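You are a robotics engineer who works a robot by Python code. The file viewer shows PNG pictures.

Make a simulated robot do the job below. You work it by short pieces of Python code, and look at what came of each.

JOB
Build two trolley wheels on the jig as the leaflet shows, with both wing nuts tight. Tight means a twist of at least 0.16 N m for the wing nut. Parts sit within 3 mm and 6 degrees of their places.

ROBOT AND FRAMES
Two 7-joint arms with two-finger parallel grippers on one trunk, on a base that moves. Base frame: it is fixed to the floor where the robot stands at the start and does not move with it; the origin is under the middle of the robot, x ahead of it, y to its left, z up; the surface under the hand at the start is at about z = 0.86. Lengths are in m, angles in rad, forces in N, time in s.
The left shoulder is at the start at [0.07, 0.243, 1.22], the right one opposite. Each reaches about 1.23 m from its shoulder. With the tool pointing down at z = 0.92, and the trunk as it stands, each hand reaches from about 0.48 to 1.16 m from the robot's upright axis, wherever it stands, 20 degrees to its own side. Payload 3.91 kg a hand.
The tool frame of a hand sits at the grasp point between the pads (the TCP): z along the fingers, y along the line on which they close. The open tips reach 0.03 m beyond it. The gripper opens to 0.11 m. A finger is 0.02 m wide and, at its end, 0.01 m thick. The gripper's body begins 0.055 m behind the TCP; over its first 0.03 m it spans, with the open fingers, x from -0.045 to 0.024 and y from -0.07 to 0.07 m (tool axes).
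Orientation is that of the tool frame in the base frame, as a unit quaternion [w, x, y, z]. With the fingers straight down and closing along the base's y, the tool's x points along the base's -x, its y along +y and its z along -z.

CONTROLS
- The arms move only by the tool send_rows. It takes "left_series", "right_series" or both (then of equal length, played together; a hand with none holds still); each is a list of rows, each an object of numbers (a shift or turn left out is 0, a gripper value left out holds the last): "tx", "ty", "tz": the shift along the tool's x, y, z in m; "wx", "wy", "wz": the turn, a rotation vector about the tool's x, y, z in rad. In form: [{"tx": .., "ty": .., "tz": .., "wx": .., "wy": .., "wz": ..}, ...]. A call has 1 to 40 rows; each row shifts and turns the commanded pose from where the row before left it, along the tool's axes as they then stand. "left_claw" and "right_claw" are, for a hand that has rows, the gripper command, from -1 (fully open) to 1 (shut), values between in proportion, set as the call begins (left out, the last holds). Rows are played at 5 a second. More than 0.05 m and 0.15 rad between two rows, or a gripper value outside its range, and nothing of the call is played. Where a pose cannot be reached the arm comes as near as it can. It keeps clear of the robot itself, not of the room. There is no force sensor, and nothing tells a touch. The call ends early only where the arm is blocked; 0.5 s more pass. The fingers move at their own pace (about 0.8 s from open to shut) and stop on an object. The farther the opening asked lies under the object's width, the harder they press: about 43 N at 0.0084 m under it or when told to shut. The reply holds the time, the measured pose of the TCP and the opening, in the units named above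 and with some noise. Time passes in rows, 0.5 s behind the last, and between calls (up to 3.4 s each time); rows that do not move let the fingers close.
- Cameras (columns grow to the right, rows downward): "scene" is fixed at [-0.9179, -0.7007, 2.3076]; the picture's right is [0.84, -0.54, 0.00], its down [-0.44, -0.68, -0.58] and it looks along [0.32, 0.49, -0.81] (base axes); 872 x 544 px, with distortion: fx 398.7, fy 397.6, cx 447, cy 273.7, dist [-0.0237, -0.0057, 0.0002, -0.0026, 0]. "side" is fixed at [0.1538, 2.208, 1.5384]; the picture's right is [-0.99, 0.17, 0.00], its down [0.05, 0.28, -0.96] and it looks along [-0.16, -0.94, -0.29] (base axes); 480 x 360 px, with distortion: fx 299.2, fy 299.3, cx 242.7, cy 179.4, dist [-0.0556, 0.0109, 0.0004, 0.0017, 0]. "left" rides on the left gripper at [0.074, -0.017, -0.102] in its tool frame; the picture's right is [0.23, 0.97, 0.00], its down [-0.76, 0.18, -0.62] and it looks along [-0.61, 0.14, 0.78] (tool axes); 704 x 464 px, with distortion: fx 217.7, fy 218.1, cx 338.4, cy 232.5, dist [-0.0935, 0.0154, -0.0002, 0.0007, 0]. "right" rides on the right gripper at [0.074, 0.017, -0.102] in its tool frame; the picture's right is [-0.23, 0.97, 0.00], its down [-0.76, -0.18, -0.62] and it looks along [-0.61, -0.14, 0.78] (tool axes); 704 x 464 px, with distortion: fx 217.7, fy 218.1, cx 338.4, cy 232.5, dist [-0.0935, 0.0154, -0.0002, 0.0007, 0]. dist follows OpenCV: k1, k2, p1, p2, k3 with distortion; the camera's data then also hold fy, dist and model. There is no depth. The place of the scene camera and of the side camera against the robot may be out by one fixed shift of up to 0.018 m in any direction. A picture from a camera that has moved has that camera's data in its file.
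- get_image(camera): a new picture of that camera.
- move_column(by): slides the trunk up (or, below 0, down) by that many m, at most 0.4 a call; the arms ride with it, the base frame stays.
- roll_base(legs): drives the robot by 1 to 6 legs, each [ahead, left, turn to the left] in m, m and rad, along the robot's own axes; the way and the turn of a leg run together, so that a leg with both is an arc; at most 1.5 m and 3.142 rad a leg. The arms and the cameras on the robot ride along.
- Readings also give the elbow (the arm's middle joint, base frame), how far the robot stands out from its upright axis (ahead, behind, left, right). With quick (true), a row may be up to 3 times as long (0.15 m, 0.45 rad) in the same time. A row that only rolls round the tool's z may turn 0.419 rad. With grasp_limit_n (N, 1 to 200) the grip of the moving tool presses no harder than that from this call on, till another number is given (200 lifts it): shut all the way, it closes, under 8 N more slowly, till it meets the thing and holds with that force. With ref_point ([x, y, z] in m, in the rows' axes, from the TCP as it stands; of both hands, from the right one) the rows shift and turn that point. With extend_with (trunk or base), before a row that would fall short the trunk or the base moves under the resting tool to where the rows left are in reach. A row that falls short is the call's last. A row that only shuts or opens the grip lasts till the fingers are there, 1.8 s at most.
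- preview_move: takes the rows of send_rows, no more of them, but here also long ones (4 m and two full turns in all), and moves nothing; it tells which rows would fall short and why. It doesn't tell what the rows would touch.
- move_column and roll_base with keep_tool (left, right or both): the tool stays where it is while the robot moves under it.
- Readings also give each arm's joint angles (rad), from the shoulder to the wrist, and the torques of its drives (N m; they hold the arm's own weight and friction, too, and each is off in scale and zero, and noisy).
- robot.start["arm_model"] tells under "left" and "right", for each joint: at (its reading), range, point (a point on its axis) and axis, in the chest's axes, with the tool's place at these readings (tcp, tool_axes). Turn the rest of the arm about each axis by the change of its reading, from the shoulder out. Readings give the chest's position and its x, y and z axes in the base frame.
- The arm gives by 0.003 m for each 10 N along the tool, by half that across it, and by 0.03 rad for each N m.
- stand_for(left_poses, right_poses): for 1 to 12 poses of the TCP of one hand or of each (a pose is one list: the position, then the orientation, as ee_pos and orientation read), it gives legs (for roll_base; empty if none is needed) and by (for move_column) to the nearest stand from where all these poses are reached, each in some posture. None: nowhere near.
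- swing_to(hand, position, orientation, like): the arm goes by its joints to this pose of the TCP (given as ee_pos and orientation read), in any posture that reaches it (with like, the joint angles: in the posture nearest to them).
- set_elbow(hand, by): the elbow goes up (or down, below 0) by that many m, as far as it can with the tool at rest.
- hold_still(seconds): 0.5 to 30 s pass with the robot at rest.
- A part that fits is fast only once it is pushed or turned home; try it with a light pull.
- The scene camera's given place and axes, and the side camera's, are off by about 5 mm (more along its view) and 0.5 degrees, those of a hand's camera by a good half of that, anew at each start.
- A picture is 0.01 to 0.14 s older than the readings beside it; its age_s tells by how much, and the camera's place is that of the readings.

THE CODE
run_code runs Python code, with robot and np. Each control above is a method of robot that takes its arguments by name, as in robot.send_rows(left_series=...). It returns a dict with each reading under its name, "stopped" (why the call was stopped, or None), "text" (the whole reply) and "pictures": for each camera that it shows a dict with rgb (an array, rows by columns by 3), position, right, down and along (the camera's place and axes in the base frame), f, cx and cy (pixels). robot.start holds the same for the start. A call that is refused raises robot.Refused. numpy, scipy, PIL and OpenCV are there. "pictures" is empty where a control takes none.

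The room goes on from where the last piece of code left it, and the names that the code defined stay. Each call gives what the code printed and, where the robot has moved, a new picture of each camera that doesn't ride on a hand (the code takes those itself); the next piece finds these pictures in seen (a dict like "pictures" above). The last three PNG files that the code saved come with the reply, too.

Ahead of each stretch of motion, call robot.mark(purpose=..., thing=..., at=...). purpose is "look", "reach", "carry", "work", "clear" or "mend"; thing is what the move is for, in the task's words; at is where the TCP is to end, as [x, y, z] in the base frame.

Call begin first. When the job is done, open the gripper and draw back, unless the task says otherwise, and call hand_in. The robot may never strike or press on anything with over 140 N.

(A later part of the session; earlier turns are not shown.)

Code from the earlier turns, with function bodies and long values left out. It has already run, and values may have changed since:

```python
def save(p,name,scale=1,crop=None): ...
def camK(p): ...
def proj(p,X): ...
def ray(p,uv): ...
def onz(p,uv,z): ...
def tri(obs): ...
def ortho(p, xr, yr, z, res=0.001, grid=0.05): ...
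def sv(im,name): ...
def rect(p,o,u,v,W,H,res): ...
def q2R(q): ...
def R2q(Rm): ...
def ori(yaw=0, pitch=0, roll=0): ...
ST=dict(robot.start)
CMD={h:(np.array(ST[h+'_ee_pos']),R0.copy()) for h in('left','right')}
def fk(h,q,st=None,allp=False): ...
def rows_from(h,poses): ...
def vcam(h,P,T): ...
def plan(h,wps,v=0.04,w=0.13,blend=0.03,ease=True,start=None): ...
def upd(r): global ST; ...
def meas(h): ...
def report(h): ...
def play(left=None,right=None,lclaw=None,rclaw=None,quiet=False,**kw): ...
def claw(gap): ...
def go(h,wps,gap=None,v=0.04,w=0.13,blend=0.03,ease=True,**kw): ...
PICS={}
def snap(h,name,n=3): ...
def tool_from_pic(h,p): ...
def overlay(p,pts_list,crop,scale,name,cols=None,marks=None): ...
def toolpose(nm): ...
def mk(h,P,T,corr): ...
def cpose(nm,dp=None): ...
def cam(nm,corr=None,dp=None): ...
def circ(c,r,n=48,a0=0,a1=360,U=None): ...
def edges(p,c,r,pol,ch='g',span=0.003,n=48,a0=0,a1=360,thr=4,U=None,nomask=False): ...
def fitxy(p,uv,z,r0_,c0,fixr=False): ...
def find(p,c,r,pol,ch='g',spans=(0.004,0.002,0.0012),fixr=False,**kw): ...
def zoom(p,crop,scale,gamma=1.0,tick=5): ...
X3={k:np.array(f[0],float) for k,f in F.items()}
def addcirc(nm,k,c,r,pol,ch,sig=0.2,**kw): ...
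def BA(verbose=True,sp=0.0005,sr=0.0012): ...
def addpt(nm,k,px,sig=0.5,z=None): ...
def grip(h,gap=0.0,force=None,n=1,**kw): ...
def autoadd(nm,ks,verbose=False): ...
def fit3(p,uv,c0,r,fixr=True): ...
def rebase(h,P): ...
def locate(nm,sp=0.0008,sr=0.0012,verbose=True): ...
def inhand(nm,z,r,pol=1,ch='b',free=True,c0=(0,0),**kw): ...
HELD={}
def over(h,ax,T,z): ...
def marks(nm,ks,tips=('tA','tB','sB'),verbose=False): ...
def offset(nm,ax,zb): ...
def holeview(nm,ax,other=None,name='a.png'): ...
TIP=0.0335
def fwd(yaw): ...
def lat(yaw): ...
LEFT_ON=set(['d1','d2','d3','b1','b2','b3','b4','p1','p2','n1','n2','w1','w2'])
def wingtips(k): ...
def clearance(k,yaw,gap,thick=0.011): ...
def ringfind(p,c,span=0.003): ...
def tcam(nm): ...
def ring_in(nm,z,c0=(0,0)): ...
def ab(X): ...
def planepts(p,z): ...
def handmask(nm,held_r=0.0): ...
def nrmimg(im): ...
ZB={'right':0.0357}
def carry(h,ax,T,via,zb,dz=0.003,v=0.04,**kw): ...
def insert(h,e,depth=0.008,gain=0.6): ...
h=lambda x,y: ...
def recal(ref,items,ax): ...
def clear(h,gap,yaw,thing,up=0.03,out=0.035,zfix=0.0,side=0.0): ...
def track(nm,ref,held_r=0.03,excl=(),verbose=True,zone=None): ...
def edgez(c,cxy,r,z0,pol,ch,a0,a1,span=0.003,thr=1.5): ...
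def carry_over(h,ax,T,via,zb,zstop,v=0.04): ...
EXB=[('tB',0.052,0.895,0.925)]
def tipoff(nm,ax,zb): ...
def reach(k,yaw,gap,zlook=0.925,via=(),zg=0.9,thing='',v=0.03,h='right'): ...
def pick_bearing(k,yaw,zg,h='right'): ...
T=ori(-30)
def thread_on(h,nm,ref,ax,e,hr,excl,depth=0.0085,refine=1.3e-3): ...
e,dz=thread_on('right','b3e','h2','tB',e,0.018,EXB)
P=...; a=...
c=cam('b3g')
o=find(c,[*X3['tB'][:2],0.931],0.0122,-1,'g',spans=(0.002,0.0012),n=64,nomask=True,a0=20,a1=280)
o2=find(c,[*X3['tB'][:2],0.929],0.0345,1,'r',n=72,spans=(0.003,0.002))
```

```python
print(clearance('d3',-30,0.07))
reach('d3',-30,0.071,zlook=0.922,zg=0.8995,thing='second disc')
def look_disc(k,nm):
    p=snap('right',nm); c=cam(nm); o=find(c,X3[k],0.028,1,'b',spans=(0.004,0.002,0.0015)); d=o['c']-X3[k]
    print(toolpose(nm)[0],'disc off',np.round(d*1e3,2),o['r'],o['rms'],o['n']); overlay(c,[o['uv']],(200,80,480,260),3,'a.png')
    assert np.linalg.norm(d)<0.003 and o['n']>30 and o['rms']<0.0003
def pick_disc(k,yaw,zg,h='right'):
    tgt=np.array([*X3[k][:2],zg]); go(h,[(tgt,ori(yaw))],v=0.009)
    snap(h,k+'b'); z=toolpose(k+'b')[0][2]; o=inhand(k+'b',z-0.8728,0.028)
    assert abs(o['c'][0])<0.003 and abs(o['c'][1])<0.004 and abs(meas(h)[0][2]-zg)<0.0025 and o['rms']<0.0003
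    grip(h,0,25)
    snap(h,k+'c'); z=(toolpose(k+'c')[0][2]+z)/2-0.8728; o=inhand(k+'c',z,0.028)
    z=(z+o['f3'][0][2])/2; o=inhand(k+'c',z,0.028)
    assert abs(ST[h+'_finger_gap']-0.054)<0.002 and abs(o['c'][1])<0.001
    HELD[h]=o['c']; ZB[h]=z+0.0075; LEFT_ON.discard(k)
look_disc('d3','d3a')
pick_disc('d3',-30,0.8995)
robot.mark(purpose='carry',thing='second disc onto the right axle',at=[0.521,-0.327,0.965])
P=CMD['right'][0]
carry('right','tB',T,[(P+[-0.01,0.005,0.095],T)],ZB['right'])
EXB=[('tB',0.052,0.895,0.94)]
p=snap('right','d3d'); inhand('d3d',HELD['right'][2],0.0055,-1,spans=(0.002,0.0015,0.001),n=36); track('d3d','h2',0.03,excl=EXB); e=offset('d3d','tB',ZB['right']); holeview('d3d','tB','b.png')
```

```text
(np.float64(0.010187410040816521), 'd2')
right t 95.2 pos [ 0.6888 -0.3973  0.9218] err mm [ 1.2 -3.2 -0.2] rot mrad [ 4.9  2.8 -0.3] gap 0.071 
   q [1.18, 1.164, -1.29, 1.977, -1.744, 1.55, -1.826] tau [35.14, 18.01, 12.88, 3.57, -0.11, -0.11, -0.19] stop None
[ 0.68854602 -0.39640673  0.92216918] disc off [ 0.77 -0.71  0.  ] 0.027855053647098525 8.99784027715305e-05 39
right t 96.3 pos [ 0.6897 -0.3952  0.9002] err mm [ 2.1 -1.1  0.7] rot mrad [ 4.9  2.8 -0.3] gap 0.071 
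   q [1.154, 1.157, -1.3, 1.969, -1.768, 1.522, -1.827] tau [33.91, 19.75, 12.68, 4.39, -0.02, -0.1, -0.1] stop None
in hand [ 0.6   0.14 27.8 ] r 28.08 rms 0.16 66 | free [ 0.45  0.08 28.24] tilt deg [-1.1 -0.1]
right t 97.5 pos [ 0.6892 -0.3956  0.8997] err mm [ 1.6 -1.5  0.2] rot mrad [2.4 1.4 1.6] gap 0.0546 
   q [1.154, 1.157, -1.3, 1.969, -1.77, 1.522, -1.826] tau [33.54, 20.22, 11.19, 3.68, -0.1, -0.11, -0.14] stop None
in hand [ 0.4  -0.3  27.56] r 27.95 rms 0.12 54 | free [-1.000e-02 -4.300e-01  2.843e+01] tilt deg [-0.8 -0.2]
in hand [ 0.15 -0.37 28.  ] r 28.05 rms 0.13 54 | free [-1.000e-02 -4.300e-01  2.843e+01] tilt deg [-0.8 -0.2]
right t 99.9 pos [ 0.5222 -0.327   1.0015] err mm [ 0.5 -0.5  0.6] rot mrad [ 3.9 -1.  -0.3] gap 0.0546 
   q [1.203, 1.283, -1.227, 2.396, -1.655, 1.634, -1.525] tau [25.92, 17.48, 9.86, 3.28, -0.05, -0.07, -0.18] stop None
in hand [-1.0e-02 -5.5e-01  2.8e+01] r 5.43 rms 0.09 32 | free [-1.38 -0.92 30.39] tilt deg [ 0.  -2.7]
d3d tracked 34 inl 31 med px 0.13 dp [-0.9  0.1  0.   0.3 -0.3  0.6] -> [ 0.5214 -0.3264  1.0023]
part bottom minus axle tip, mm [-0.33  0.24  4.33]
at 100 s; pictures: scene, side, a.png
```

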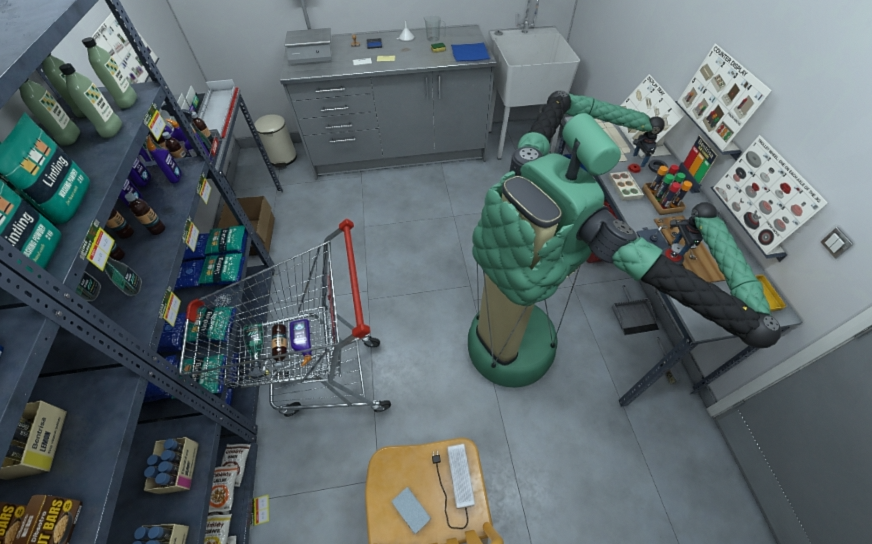

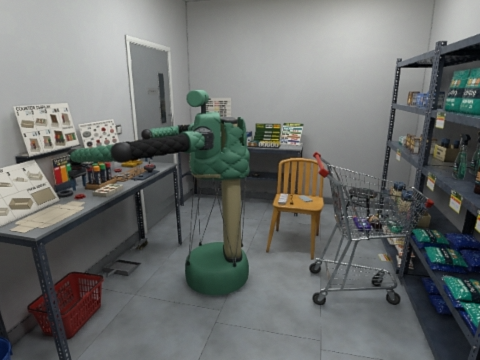

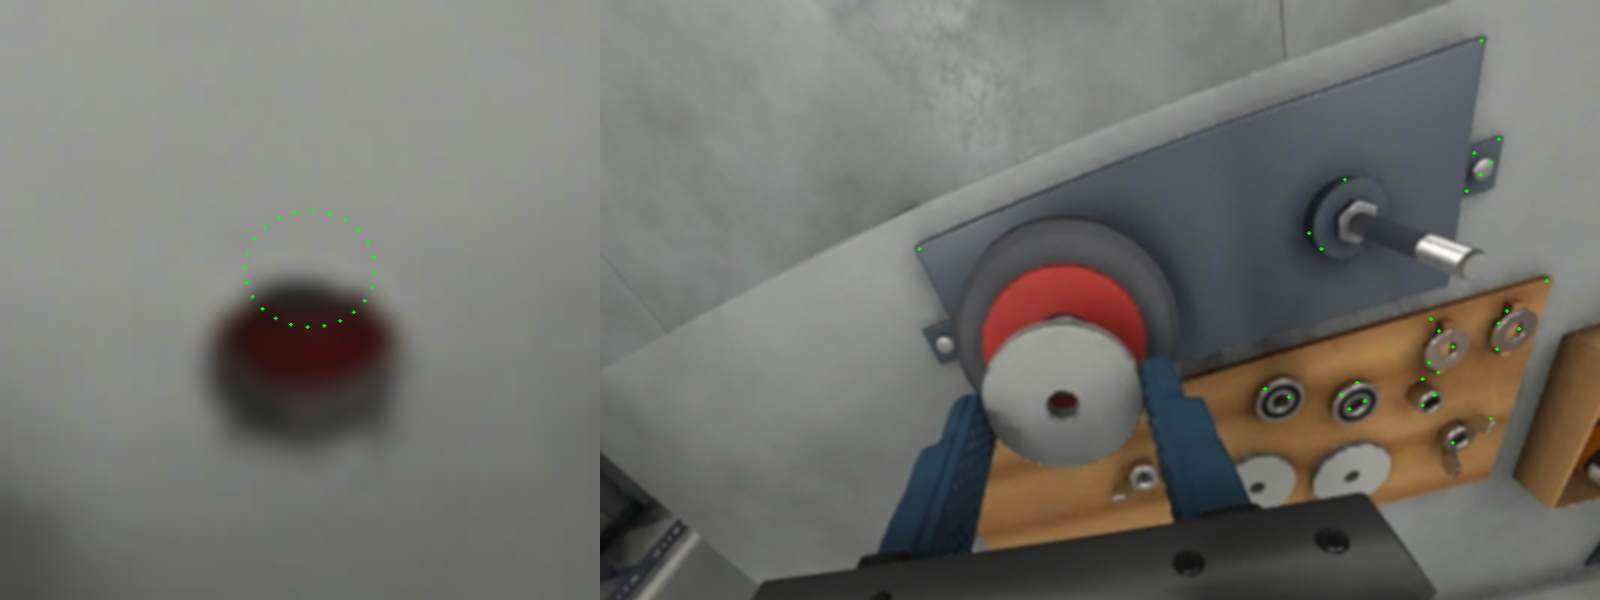

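```python
obs=[]
for nm in('k6','k7','m4','m5','m7','p1f','p1g','y4','y5','y6','y7','u4','u5','u6','u7','b3f','b3g','c1','v1'):
    c=cam(nm,dp=np.zeros(6)); o=find(c,X3['tB'],0.004,1,'b',spans=(0.002,0.0012,0.0008),n=32,nomask=True,thr=2,fixr=True)
    if o is None: continue
    print(nm,np.round(toolpose(nm)[0],4),np.round((o['c']-X3['tB'])*1e3,2)[:2],'fwd %.2f lat %.2f'%((o['c']-X3['tB'])@fwd(-30)*1e3,(o['c']-X3['tB'])@lat(-30)*1e3),o['n'],round(o['rms']*1e3,2))
    if o['n']>24 and o['rms']<0.00012: obs.append((c,proj(c,o['c'])))
print(tri(obs))
```

```text
k6 [ 0.5216 -0.3265  0.9312] [-1.4  -0.09] fwd -1.17 lat -0.77 15 0.34
k7 [ 0.5225 -0.326   0.9303] [-1.26  0.94] fwd -1.56 lat 0.18 16 0.32
m4 [ 0.5222 -0.3268  0.9496] [0.19 0.37] fwd -0.02 lat 0.41 24 0.22
m5 [ 0.5214 -0.3271  0.9383] [-0.76  0.85] fwd -1.09 lat 0.35 14 0.26
m7 [ 0.5539 -0.3431  0.9683] [0.16 0.43] fwd -0.07 lat 0.45 32 0.06
p1f [ 0.522  -0.3264  0.9495] [-2.34  0.78] fwd -2.42 lat -0.50 21 0.23
p1g [ 0.5219 -0.326   0.9491] [0.26 0.14] fwd 0.16 lat 0.25 26 0.3
y4 [ 0.5214 -0.3272  0.9569] [-1.15  1.18] fwd -1.58 lat 0.45 24 0.06
y5 [ 0.5212 -0.3265  0.9489] [-0.56  0.28] fwd -0.62 lat -0.04 23 0.06
y6 [ 0.5216 -0.326   0.94  ] [-1.3   0.67] fwd -1.46 lat -0.07 14 0.09
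y7 [ 0.5245 -0.3459  1.0063] [0.16 0.23] fwd 0.02 lat 0.27 28 0.06
u4 [ 0.5238 -0.3272  0.9713] [0.78 0.51] fwd 0.42 lat 0.83 29 0.06
u5 [ 0.5203 -0.3251  0.9617] [-0.76  1.01] fwd -1.16 lat 0.49 30 0.04
u6 [ 0.5198 -0.3249  0.9582] [-0.79  1.24] fwd -1.30 lat 0.68 32 0.07
u7 [ 0.5558 -0.3455  0.9833] [0.32 0.86] fwd -0.15 lat 0.90 28 0.07
b3f [ 0.5222 -0.3252  0.9637] [0.07 0.91] fwd -0.40 lat 0.82 30 0.06
b3g [ 0.5559 -0.3444  0.9844] [-0.69  0.49] fwd -0.84 lat 0.07 30 0.08
c1 [ 0.5675 -0.3648  1.0061] [0.38 0.25] fwd 0.20 lat 0.41 32 0.03
v1 [ 0.5843 -0.4174  1.0509] [ 0.63 -0.49] fwd 0.79 lat -0.11 32 0.04
(array([ 0.52185609, -0.32664647,  0.96096555]), [0.00016789452499407269, 0.0002678994710035964, 0.0009051996098246587, 0.000393316900105139, 0.0004256567749708248, 0.0003590369482344189, 0.00033997604674919097, 0.0009265500559290297, 1.4326190427875467e-05, 0.0002507561019695513])
at 100 s; pictures: none, as the robot has not moved
```

```python
X3['tB'][2]=0.9612; X3['tA'][2]=0.9612
e,dz=thread_on('right','d3e','h2','tB',np.array([0.0001,0,0]),0.03,EXB,depth=0.010)
o=inhand('d3e',HELD['right'][2],0.028); a=zoom(PICS['d3e'],(285,150,385,245),6,tick=0)
if dz<0.0022 and e[2]<-0.003:
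    P=CMD['right'][0]-0.6*np.array([e[0],e[1],0])
    go('right',[((P[0],P[1],0.930+ZB['right']-0.0018),T)],v=0.009)
    p=snap('right','d3f'); print(toolpose('d3f')[0]); a=np.hstack([a,zoom(p,(285,150,385,245),6,tick=0)])
sv(a,'a.png')
for k in('w1','w2'): print(k,[(y,int(1e3*clearance(k,y,0.036)[0])) for y in range(-120,31,10)])
sv(np.hstack([zoom(PICS['h4'],(560,170,680,230),7,tick=0),zoom(PICS['c1'],(525,85,625,145),7,tick=0)]),'b.png')
```

```text
right t 100.8 pos [ 0.5215 -0.3271  0.9914] err mm [-0.1 -0.6  0.5] rot mrad [ 6.3  0.4 -0.3] gap 0.0546 
   q [1.189, 1.285, -1.234, 2.395, -1.672, 1.621, -1.529] tau [25.68, 18.43, 9.75, 3.27, 0.01, -0.11, -0.1] stop None
d3e tracked 33 inl 30 med px 0.26 dp [-0.2 -0.5  0.6  0.6  1.2 -0.2] -> [ 0.5214 -0.3272  0.9924]
part bottom minus axle tip, mm [-0.33 -0.53 -4.3 ]
in hand [ 1.35  0.73 28.  ] r 28.5 rms 0.44 50 | free [ 1.04  0.03 29.39] tilt deg [-5.3 -0.9]
right t 102.1 pos [ 0.5224 -0.3266  0.9643] err mm [ 0.6 -0.4  0.6] rot mrad [ 3.9 -1.   1.6] gap 0.0546 
   q [1.147, 1.279, -1.257, 2.386, -1.726, 1.587, -1.532] tau [26.43, 20.21, 11.16, 3.89, 0.01, -0.18, -0.17] stop None
[ 0.52251893 -0.32703771  0.96444919]
w1 [(-120, -4), (-110, -5), (-100, -3), (-90, 1), (-80, 5), (-70, 6), (-60, 1), (-50, -2), (-40, -3), (-30, -1), (-20, -1), (-10, -2), (0, -2), (10, 0), (20, 0), (30, -4)]
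w2 [(-120, 17), (-110, 16), (-100, 16), (-90, 14), (-80, 10), (-70, 6), (-60, 1), (-50, -2), (-40, -3), (-30, -1), (-20, -1), (-10, -2), (0, -2), (10, 0), (20, 4), (30, 9)]
at 102 s; pictures: scene, side, a.png, b.png
```

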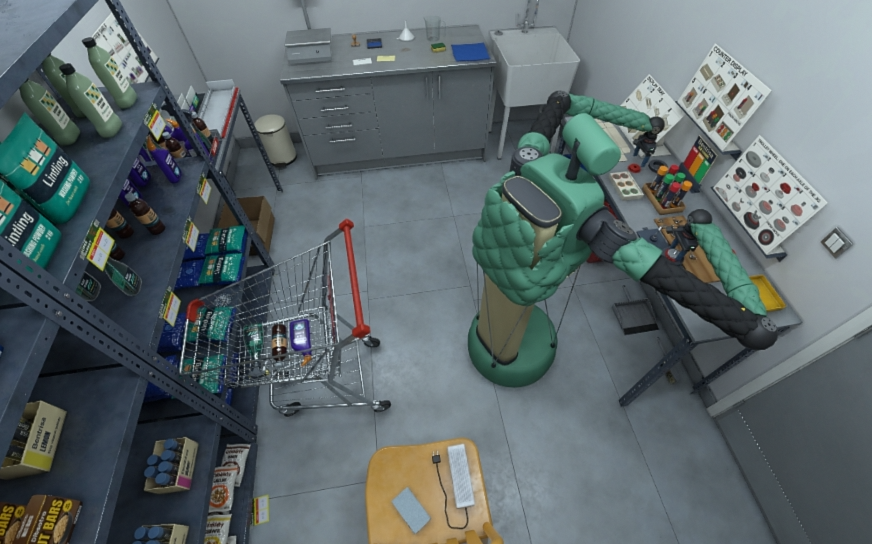

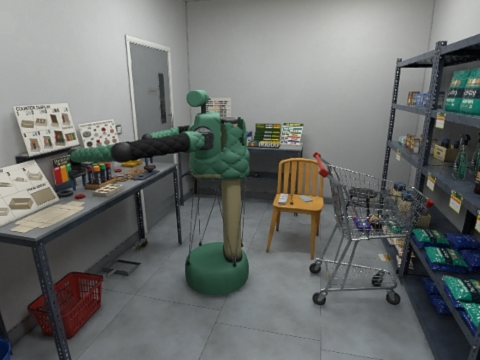

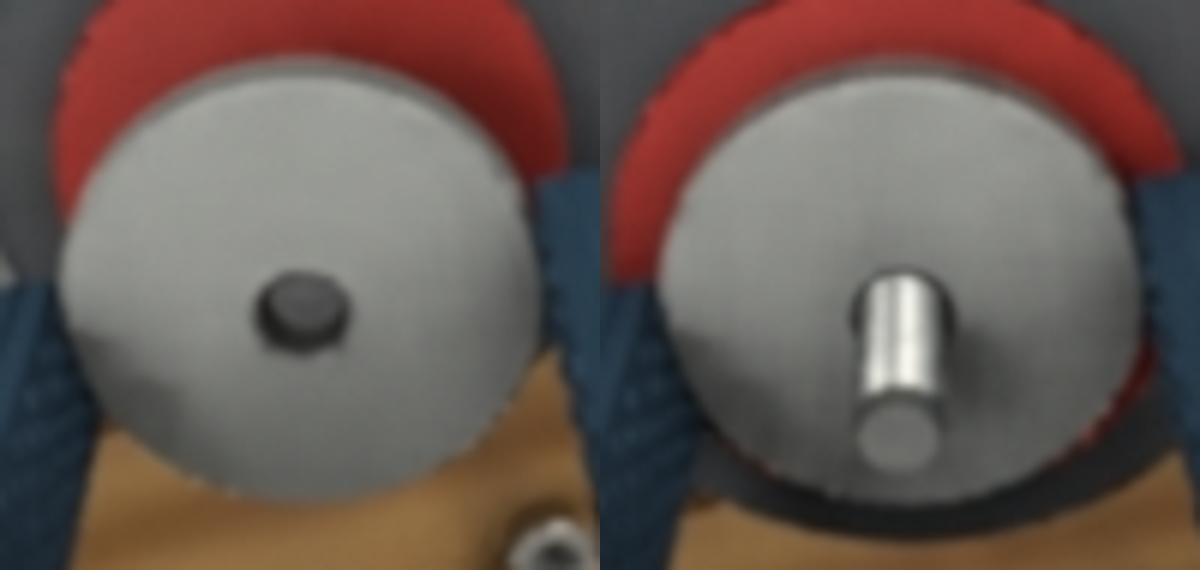

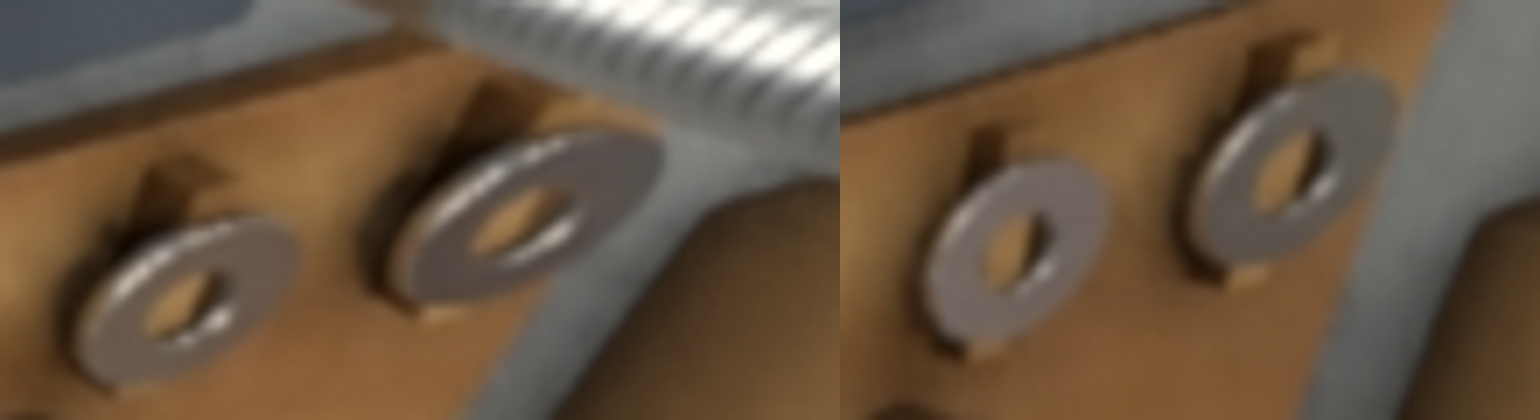

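```python
c=tcam('v2')
for px in((110,435),(160,343),(520,307),(598,425),(186,290),(487,246),(160,335),(521,297)):
    o_,v_=ray(c,px); t=(0.024-o_[0])/v_[0,0]; print(px,np.round(o_+v_[0]*t,3))
clear('right',0.066,-30,'second disc on the right wheel',up=0.02,out=0.04)
p=snap('right','d3g'); c=cam('d3g'); o=find(c,[*X3['tB'][:2],0.937],0.028,1,'b',n=72); print('disc',fit3(c,o['uv'],o['c'],0.028))
reach('w1',-23,0.031,zlook=0.918,zg=0.905,thing='first washer',via=[((0.62,-0.28,0.985),ori(-26))])
p=snap('right','w1a'); c=cam('w1a'); print(toolpose('w1a')[0]); ov=[]
for k in('w1','w2'):
    o=find(c,X3[k],0.013,1,'b',spans=(0.003,0.0015,0.001),n=48); print(k,np.round((o['c']-X3[k])*1e3,2),o['r'],o['rms'],o['n']); ov.append(o['uv'])
overlay(c,ov,(250,120,450,260),6,'a.png');
```

```text
(110, 435) [ 0.024 -0.048 -0.098]
(160, 343) [ 0.024 -0.049 -0.076]
(520, 307) [ 0.024  0.051 -0.076]
(598, 425) [ 0.024  0.05  -0.098]
(186, 290) [ 0.024 -0.052 -0.055]
(487, 246) [ 0.024  0.053 -0.056]
(160, 335) [ 0.024 -0.051 -0.073]
(521, 297) [ 0.024  0.053 -0.074]
right t 104.0 pos [ 0.556  -0.3457  0.9848] err mm [-0.5  0.5  1.1] rot mrad [6.8 2.3 1.6] gap 0.0655 
   q [1.241, 1.279, -1.281, 2.314, -1.662, 1.607, -1.599] tau [27.96, 15.03, 10.79, 3.33, 0.03, -0.12, 0.12] stop None
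disc (array([ 0.52211111, -0.32637803,  0.93646466,  0.00997107,  0.00632778]), np.float64(6.974867482483986e-05))
right t 106.4 pos [ 0.6878 -0.1727  0.9191] err mm [ 1.1 -0.1  1.1] rot mrad [ 2.8  3.5 -3.2] gap 0.031 
   q [1.239, 0.827, -1.358, 2.018, -1.794, 1.628, -1.578] tau [42.78, 10.15, 12.14, 5.34, -0.08, -0.17, -0.13] stop None
[ 0.68789857 -0.17268118  0.91917831]
w1 [ 1.55 -0.25  0.  ] 0.013153047920033842 8.556793547172831e-05 39
w2 [ 1.15 -0.39  0.  ] 0.013085022288429973 0.00012521570434898693 41
at 106 s; pictures: scene, side, a.png
```

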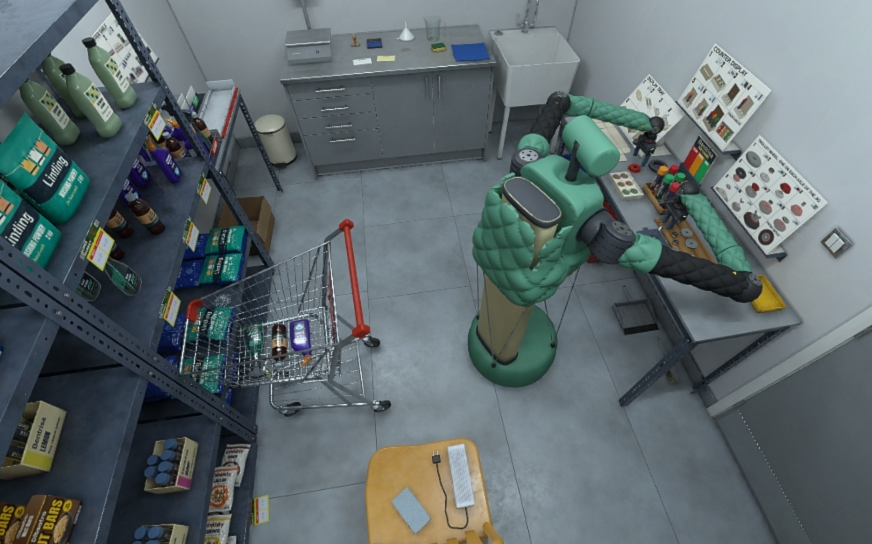

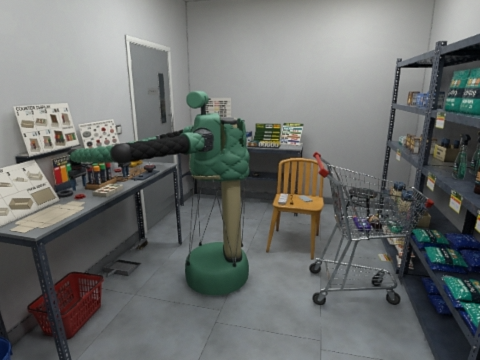

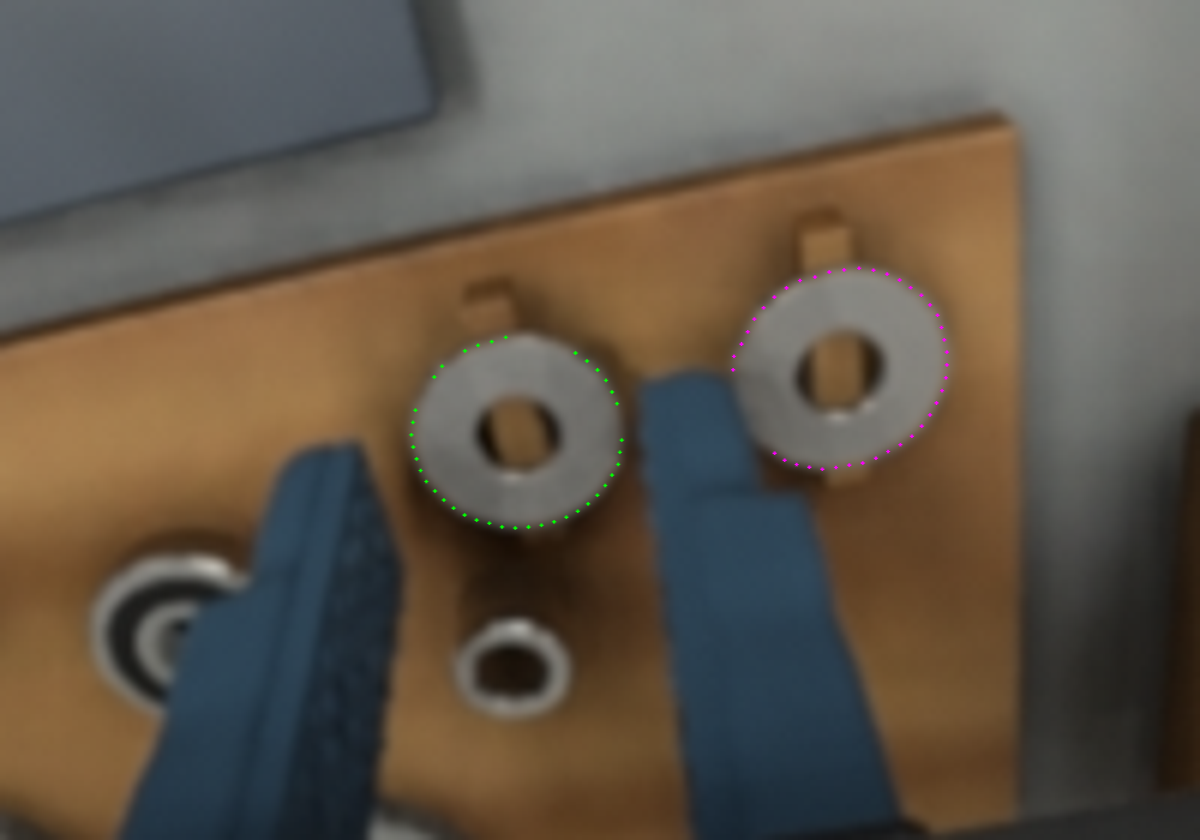

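```python
for k in('w1','w2'):
    obs=[]
    for nm in('w1a','c1','h1','h2','h4','k4','k5','k7','m1','v1','v2','b3a','p1a','d3d'):
        c=cam(nm); q=proj(c,X3[k])
        if not(15<q[0]<690 and 15<q[1]<250): continue
        o=find(c,X3[k],0.013,1,'b',spans=(0.0025,0.0015,0.001),n=48)
        if o and o['n']>=30 and o['rms']<0.0003: obs.append((c,proj(c,o['c']))); print(k,nm,np.round((o['c']-X3[k])*1e3,1)[:2],round(o['r']*1e3,2),round(o['rms']*1e3,2),o['n'])
    X,e_=tri(obs); print(k,np.round(X,4),np.round(np.array(e_)*1e3,1))
```

```text
w1 w1a [ 1.5 -0.2] 13.15 0.09 39
w1 h1 [-0.1  0.3] 13.09 0.29 38
w1 v1 [-0.1 -0.4] 13.46 0.24 38
w1 p1a [ 1.9 -0.3] 13.17 0.28 48
w1 [ 0.6878 -0.1726  0.876 ] [0.6 0.8 0.8 0.9]
w2 w1a [ 1.2 -0.4] 13.09 0.13 41
w2 v1 [-0.8 -1.7] 12.78 0.26 31
w2 [ 0.7038 -0.136   0.8751] [0.7 0.7]
at 106 s; pictures: none, as the robot has not moved
```

```python
T=ori(-23); P=CMD['right'][0]+[0.0005,-0.0002,0]
play(right=[(np.array([P[0],P[1],z]),T) for z in(0.914,0.9108)])
p=snap('right','w1b'); z=toolpose('w1b')[0][2]; o=inhand('w1b',z-0.876,0.013,1,'b',n=48,spans=(0.003,0.0015,0.001))
dl=o['c'][1]+0.0003-0.0003; print('lateral to fix',dl)
assert abs(dl)<0.0013
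P=CMD['right'][0]+0.6*dl*lat(-23)
play(right=[(np.array([P[0],P[1],z]),T) for z in(0.9075,0.9043)])
p=snap('right','w1c'); z=toolpose('w1c')[0][2]; o=inhand('w1c',z-0.876,0.013,1,'b',n=48,spans=(0.003,0.0015,0.001))
overlay(p,[o['uv']],(280,140,440,250),6,'a.png');
```

```text
right t 107.1 pos [ 0.6875 -0.1716  0.911 ] err mm [0.3 1.2 0.2] rot mrad [ 0.8  3.9 -3.2] gap 0.031 
   q [1.232, 0.826, -1.363, 2.012, -1.801, 1.621, -1.58] tau [42.36, 9.88, 12.45, 5.1, -0.11, -0.1, -0.07] stop None
in hand [ 0.13 -1.16 35.77] r 13.0 rms 0.13 43 | free [-0.46 -1.29 36.92] tilt deg [-1.8 -1.3]
lateral to fix -0.0011598703266876408
right t 107.9 pos [ 0.6862 -0.1748  0.9037] err mm [-0.8 -1.3 -0.6] rot mrad [ 0.8  3.9 -3.2] gap 0.031 
   q [1.223, 0.829, -1.367, 2.014, -1.812, 1.613, -1.581] tau [42.22, 10.61, 12.75, 6.68, 0.1, -0.19, -0.1] stop None
in hand [-0.16  1.35 27.98] r 13.0 rms 0.11 40 | free [-0.59  1.23 28.71] tilt deg [-0.8 -0.1]
at 108 s; pictures: scene, side, a.png
```

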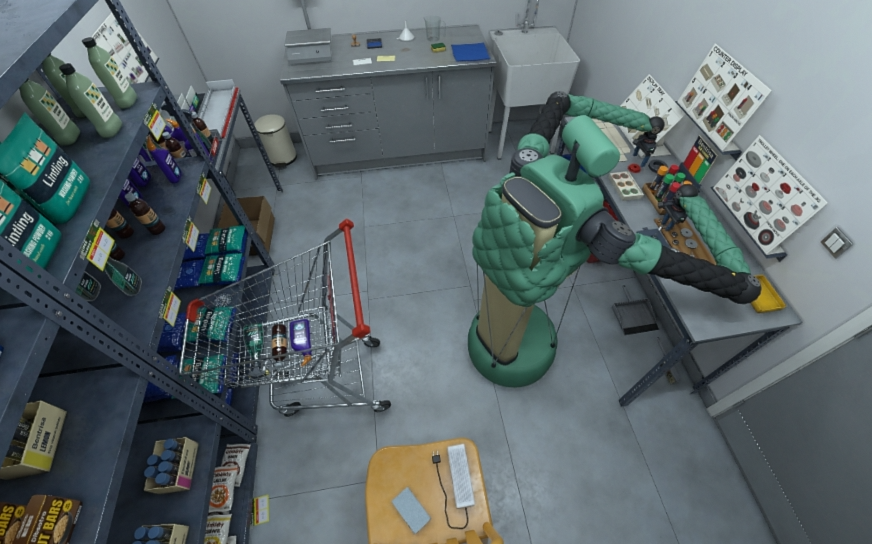

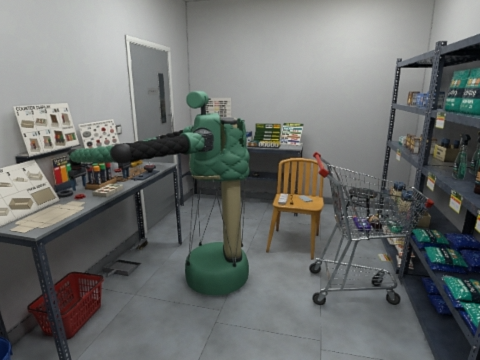

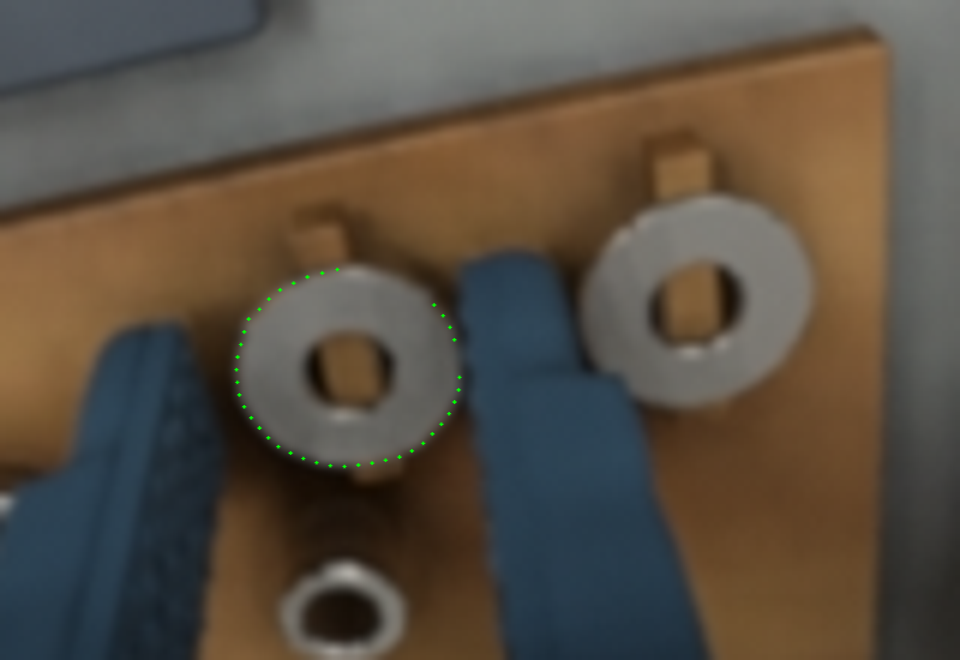

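```python
rebase('right',CMD['right'][0]); P=CMD['right'][0]+0.0006*lat(-23)
play(right=[(P,T),(P,T)],rclaw=1,grasp_limit_n=18)
p=snap('right','w1d'); z=toolpose('w1d')[0][2]; o=inhand('w1d',z-0.876,0.013,1,'b',n=48,spans=(0.003,0.0015,0.001)); o2=inhand('w1d',z-0.876,0.0055,-1,'b',n=36,spans=(0.002,0.001))
overlay(p,[o['uv'],o2['uv']],(280,140,440,250),6,'a.png');
```

```text
right t 109.4 pos [ 0.6877 -0.173   0.9057] err mm [ 0.5 -0.1  1.4] rot mrad [-0.4 -2.  -3.2] gap 0.0249 
   q [1.225, 0.827, -1.368, 2.014, -1.817, 1.614, -1.58] tau [42.19, 10.26, 12.25, 6.22, -0.02, -0.12, -0.16] stop None
in hand [-1.19 -0.46 29.69] r 13.29 rms 0.16 33 | free [-0.97 -0.45 29.46] tilt deg [-3.2  0.1]
in hand [-0.96 -0.25 29.69] r 5.27 rms 0.09 29 | free [-3.7  -0.95 34.39] tilt deg [0.9 1.9]
at 109 s; pictures: scene, side, a.png
```

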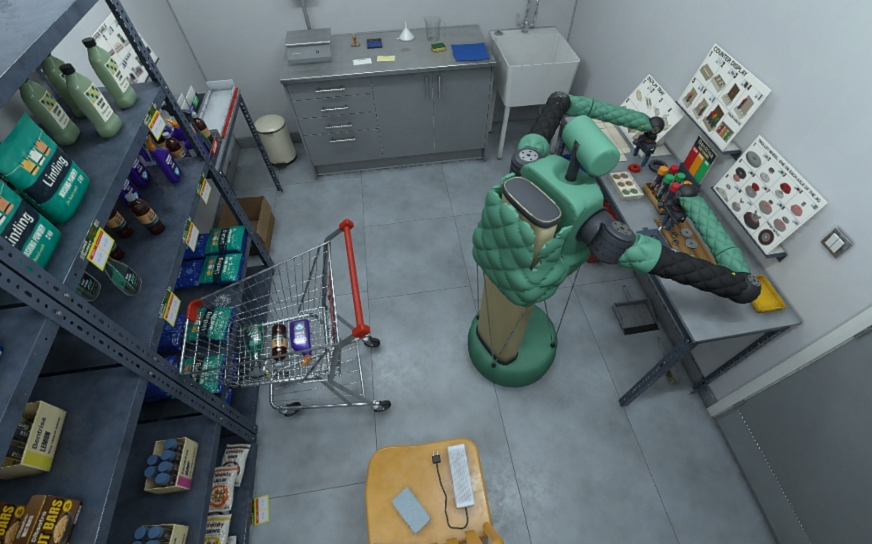

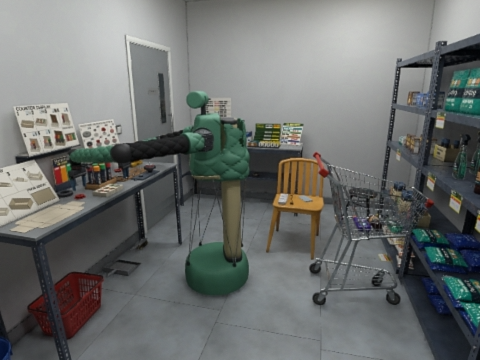

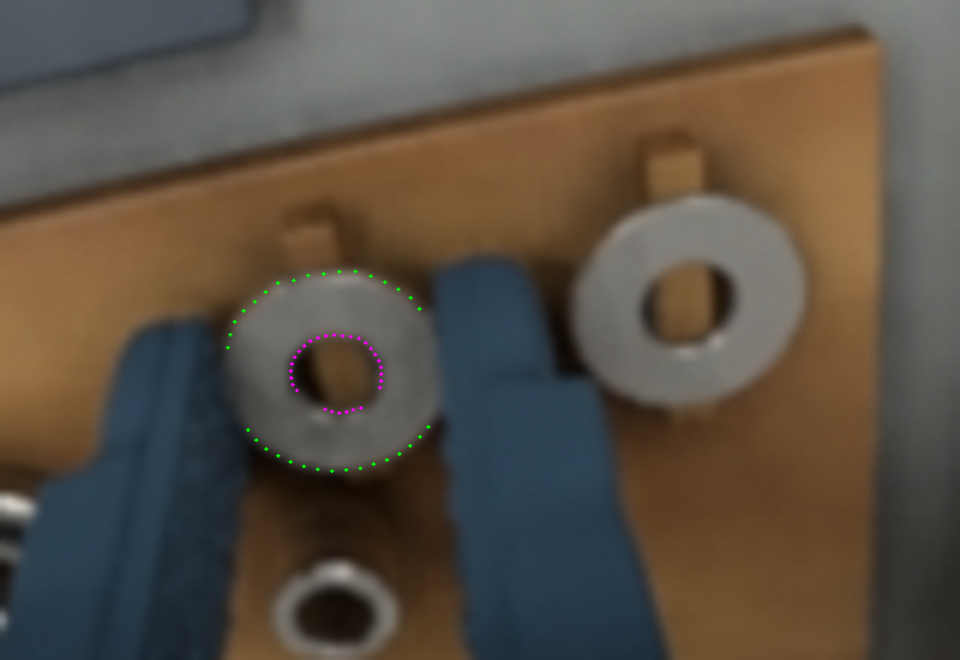

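```python
o=inhand('w1d',0.029,0.013,1,'b',n=48,spans=(0.003,0.0015,0.001)); o2=inhand('w1d',0.029,0.0055,-1,'b',n=36,spans=(0.002,0.001))
HELD['right']=(o['c']+o2['c'])/2; ZB['right']=0.032; LEFT_ON.discard('w1')
robot.mark(purpose='carry',thing='washer onto the right axle',at=[0.521,-0.327,0.9705])
P=CMD['right'][0]; T=ori(-30)
carry('right','tB',T,[(P+[-0.005,-0.01,0.10],ori(-24))],ZB['right'])
p=snap('right','w1e'); o=inhand('w1e',0.029,0.013,1,'g',n=48,spans=(0.002,0.0015,0.001)); track('w1e','h2',0.016,excl=EXB); e=offset('w1e','tB',ZB['right']); holeview('w1e','tB')
```

```text
in hand [-0.79 -0.36 29.  ] r 13.22 rms 0.16 33 | free [-0.97 -0.45 29.46] tilt deg [-3.2  0.1]
in hand [-0.57 -0.15 29.  ] r 5.24 rms 0.09 29 | free [-3.7  -0.95 34.38] tilt deg [0.9 1.9]
right t 112.2 pos [ 0.5214 -0.3266  0.9957] err mm [ 0.5 -0.4 -0.5] rot mrad [ 1.4 -2.4  4.1] gap 0.0249 
   q [1.21, 1.285, -1.251, 2.396, -1.665, 1.621, -1.529] tau [26.3, 16.01, 10.06, 2.81, 0.08, -0.06, -0.15] stop None
in hand [-0.97 -0.28 29.  ] r 12.97 rms 0.16 27 | free [-1.78 -0.54 30.44] tilt deg [-1.3  1.2]
w1e tracked 27 inl 24 med px 0.17 dp [-0.3 -0.3  0.2  0.3  0.7  0.2] -> [ 0.5209 -0.3267  0.9961]
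part bottom minus axle tip, mm [-0.08 -0.44  2.87]
at 112 s; pictures: scene, side, a.png
```

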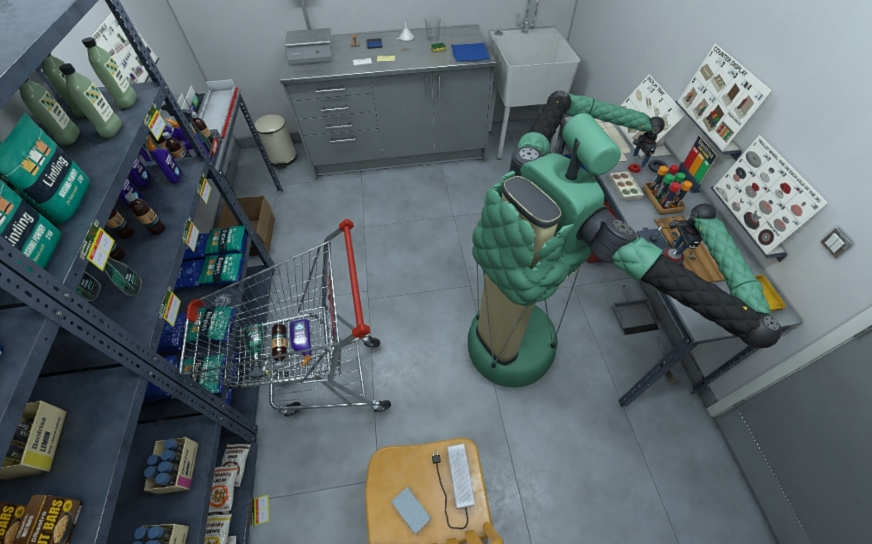

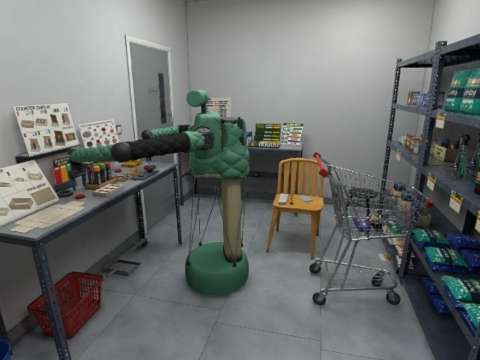

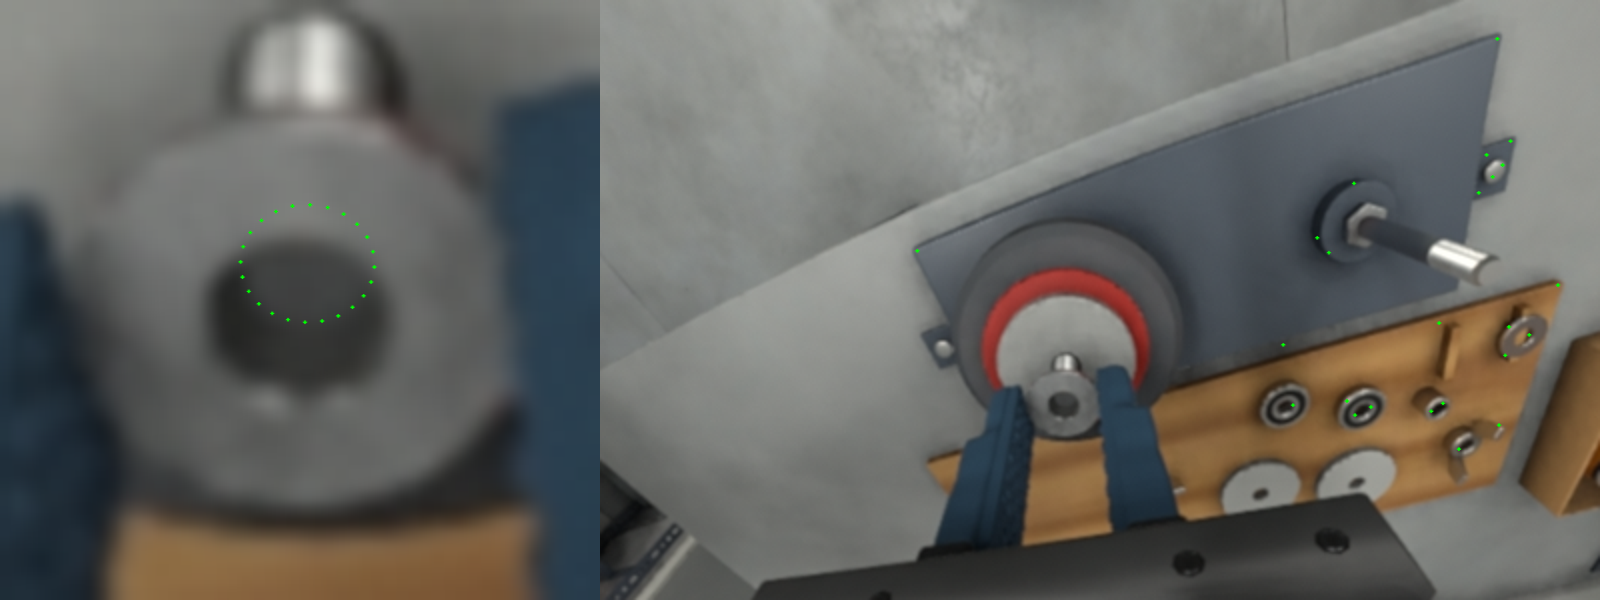

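```python
e,dz=thread_on('right','w1f','h2','tB',e,0.016,EXB,depth=0.008)
a=zoom(PICS['w1f'],(295,160,375,240),7,tick=0)
o=inhand('w1f',0.029,0.013,1,'g',n=48,spans=(0.002,0.0015,0.001))
if dz<0.0018 and e[2]<-0.003 and abs(o['c'][0]-HELD['right'][0])<0.0008:
    P=CMD['right'][0]-0.6*np.array([e[0],e[1],0])
    go('right',[((P[0],P[1],0.9368+TIP),T)],v=0.007)
    p=snap('right','w1g'); print(toolpose('w1g')[0]); a=np.hstack([a,zoom(p,(295,160,375,240),7,tick=0)])
sv(a,'a.png')
# wing nut geometry from pictures already taken
sv(np.hstack([zoom(PICS['k1'],(445,155,530,210),7,tick=5)[:385],zoom(PICS['g2'],(330,0,410,55),7,tick=5)[:385]]),'b.png')
sv(np.hstack([zoom(PICS['g1c'],(420,150,510,210),8,tick=5),zoom(PICS['g1c'],(590,235,690,295),8,tick=5)]),'c.png')
```

```text
right t 113.1 pos [ 0.5197 -0.3277  0.9889] err mm [-1.3 -1.8  0.7] rot mrad [ 1.9 -0.5  4.1] gap 0.0249 
   q [1.201, 1.285, -1.257, 2.395, -1.677, 1.613, -1.531] tau [26.18, 18.06, 10.62, 3.42, -0.09, -0.16, -0.22] stop None
w1f tracked 27 inl 25 med px 0.33 dp [ 0.3 -0.  -0.1  0.3  1.1  1. ] -> [ 0.5212 -0.3271  0.9888]
part bottom minus axle tip, mm [ 0.22 -0.75 -4.4 ]
in hand [-0.87 -0.5  29.  ] r 13.12 rms 0.22 28 | free [ 0.04 -0.29 27.34] tilt deg [0.3 1.5]
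right t 114.2 pos [ 0.5208 -0.3261  0.972 ] err mm [-0.  -0.6  1.7] rot mrad [-0.5 -1.9  4.1] gap 0.0249 
   q [1.176, 1.279, -1.271, 2.393, -1.712, 1.595, -1.527] tau [25.44, 15.77, 9.86, 5.14, 0.34, -0.65, -0.06] stop None
[ 0.52067518 -0.32556856  0.97232031]
at 114 s; pictures: scene, side, a.png, b.png, c.png
```

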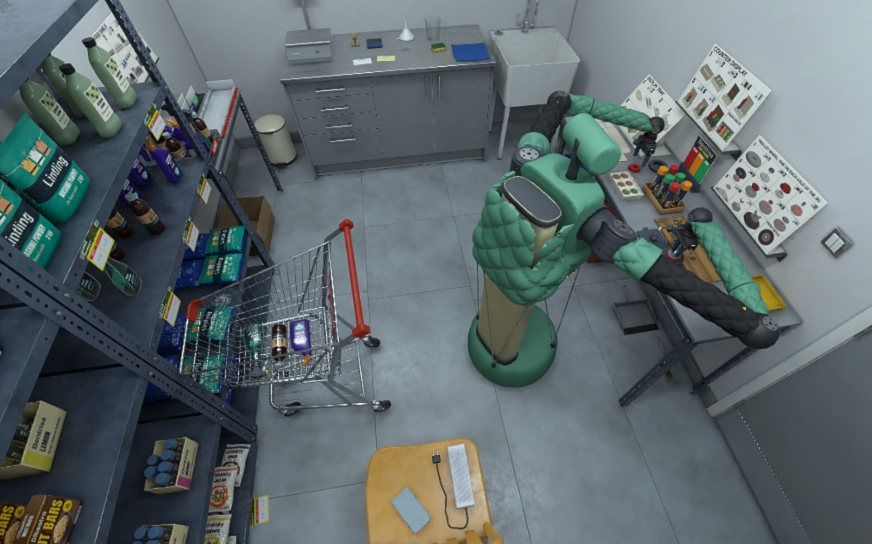

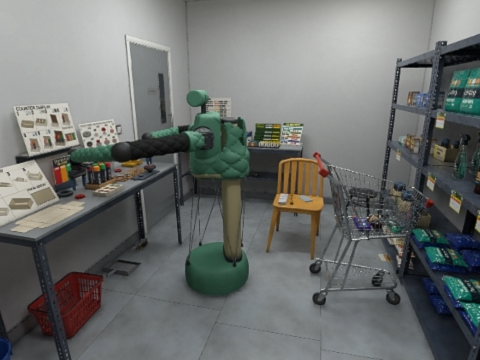

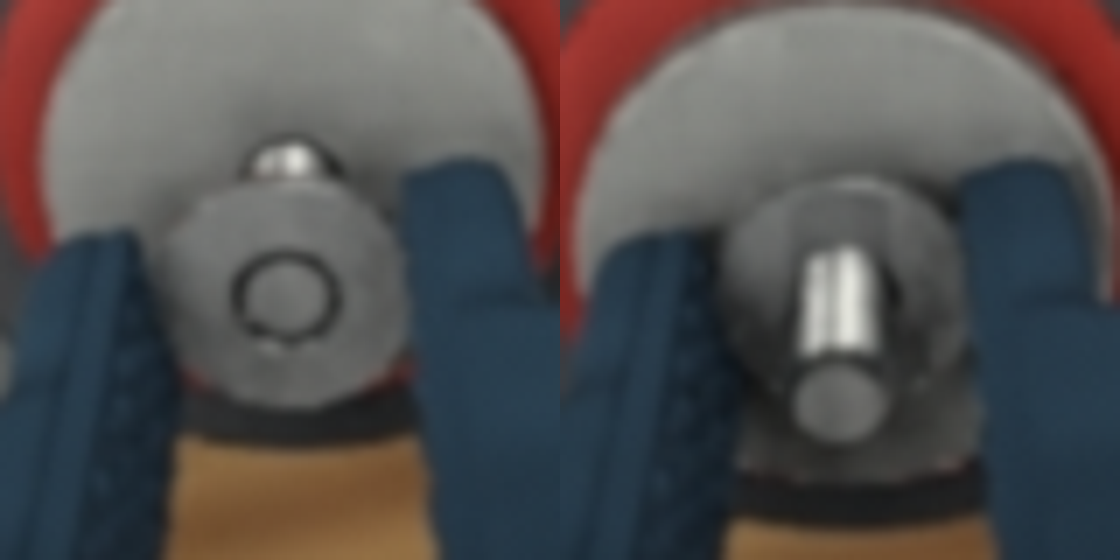

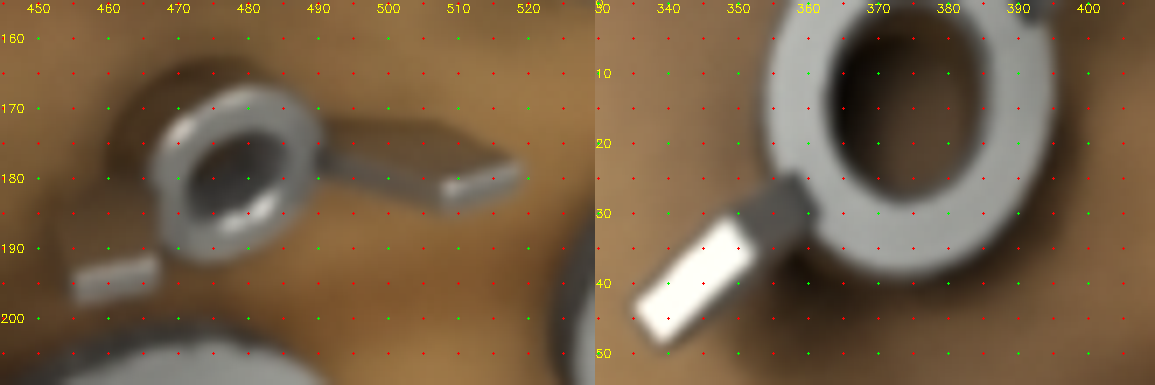

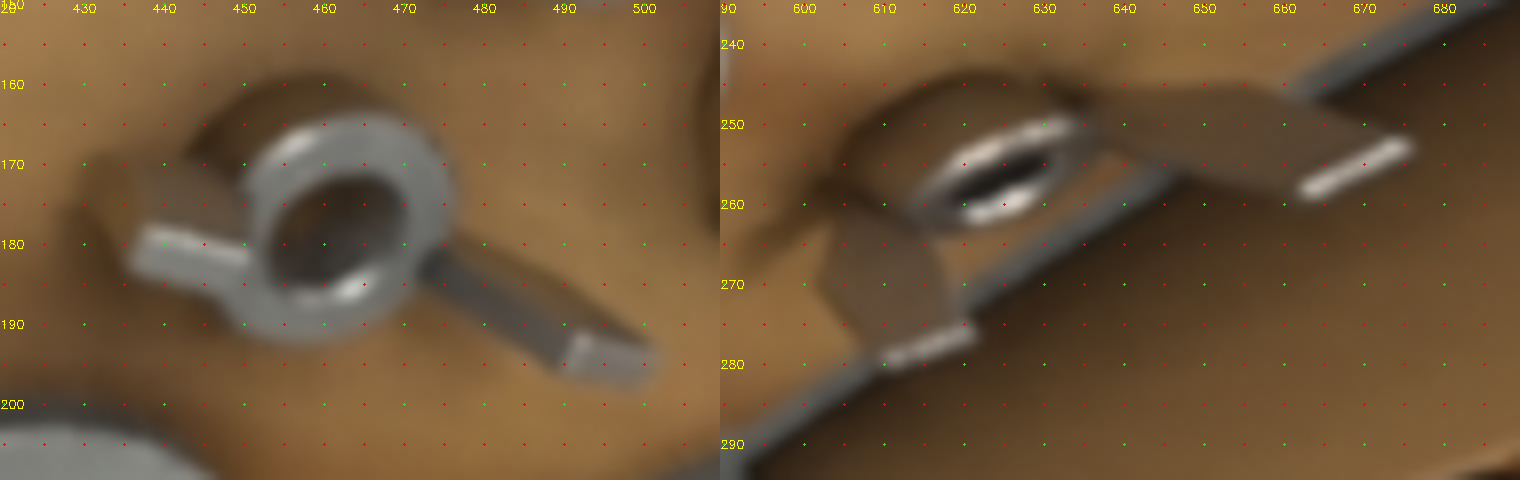

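```python
clear('right',0.04,-30,'washer on the right wheel',up=0.018,out=0.04)
p=snap('right','w1h'); a=zoom(p,(270,80,390,190),7,tick=0)
reach('n1',-113,0.036,zlook=0.93,zg=0.901,thing='first wing nut')
p=snap('right','n1a'); c=cam('n1a'); print(toolpose('n1a')[0])
o=find(c,X3['n1'],0.010,1,'b',spans=(0.003,0.0015,0.001),n=48); print(np.round((o['c']-X3['n1'])*1e3,2),o['r'],o['rms'],o['n'])
b=overlay(c,[o['uv']],(280,120,390,230),7,None); sv(np.hstack([a,b]),'a.png')
```

```text
right t 116.0 pos [ 0.5563 -0.3465  0.9889] err mm [ 0.8 -1.   0.6] rot mrad [0.  0.  4.1] gap 0.0401 
   q [1.197, 1.276, -1.243, 2.314, -1.676, 1.616, -1.606] tau [27.38, 18.3, 10.67, 3.61, -0.12, -0.05, -0.02] stop None
right t 119.0 pos [ 0.6468 -0.3642  0.9312] err mm [3.  1.1 1.2] rot mrad [ 5.   3.3 -1.7] gap 0.036 
   q [1.164, 1.182, -1.276, 2.096, -1.747, 1.569, -0.276] tau [32.57, 19.58, 11.68, 4.58, -0.06, 0.0, -0.16] stop None
[ 0.64583686 -0.36454222  0.9312808 ]
[-0.51 -1.09  0.  ] 0.010105278325020452 0.00011627567622059414 34
at 119 s; pictures: scene, side, a.png
```

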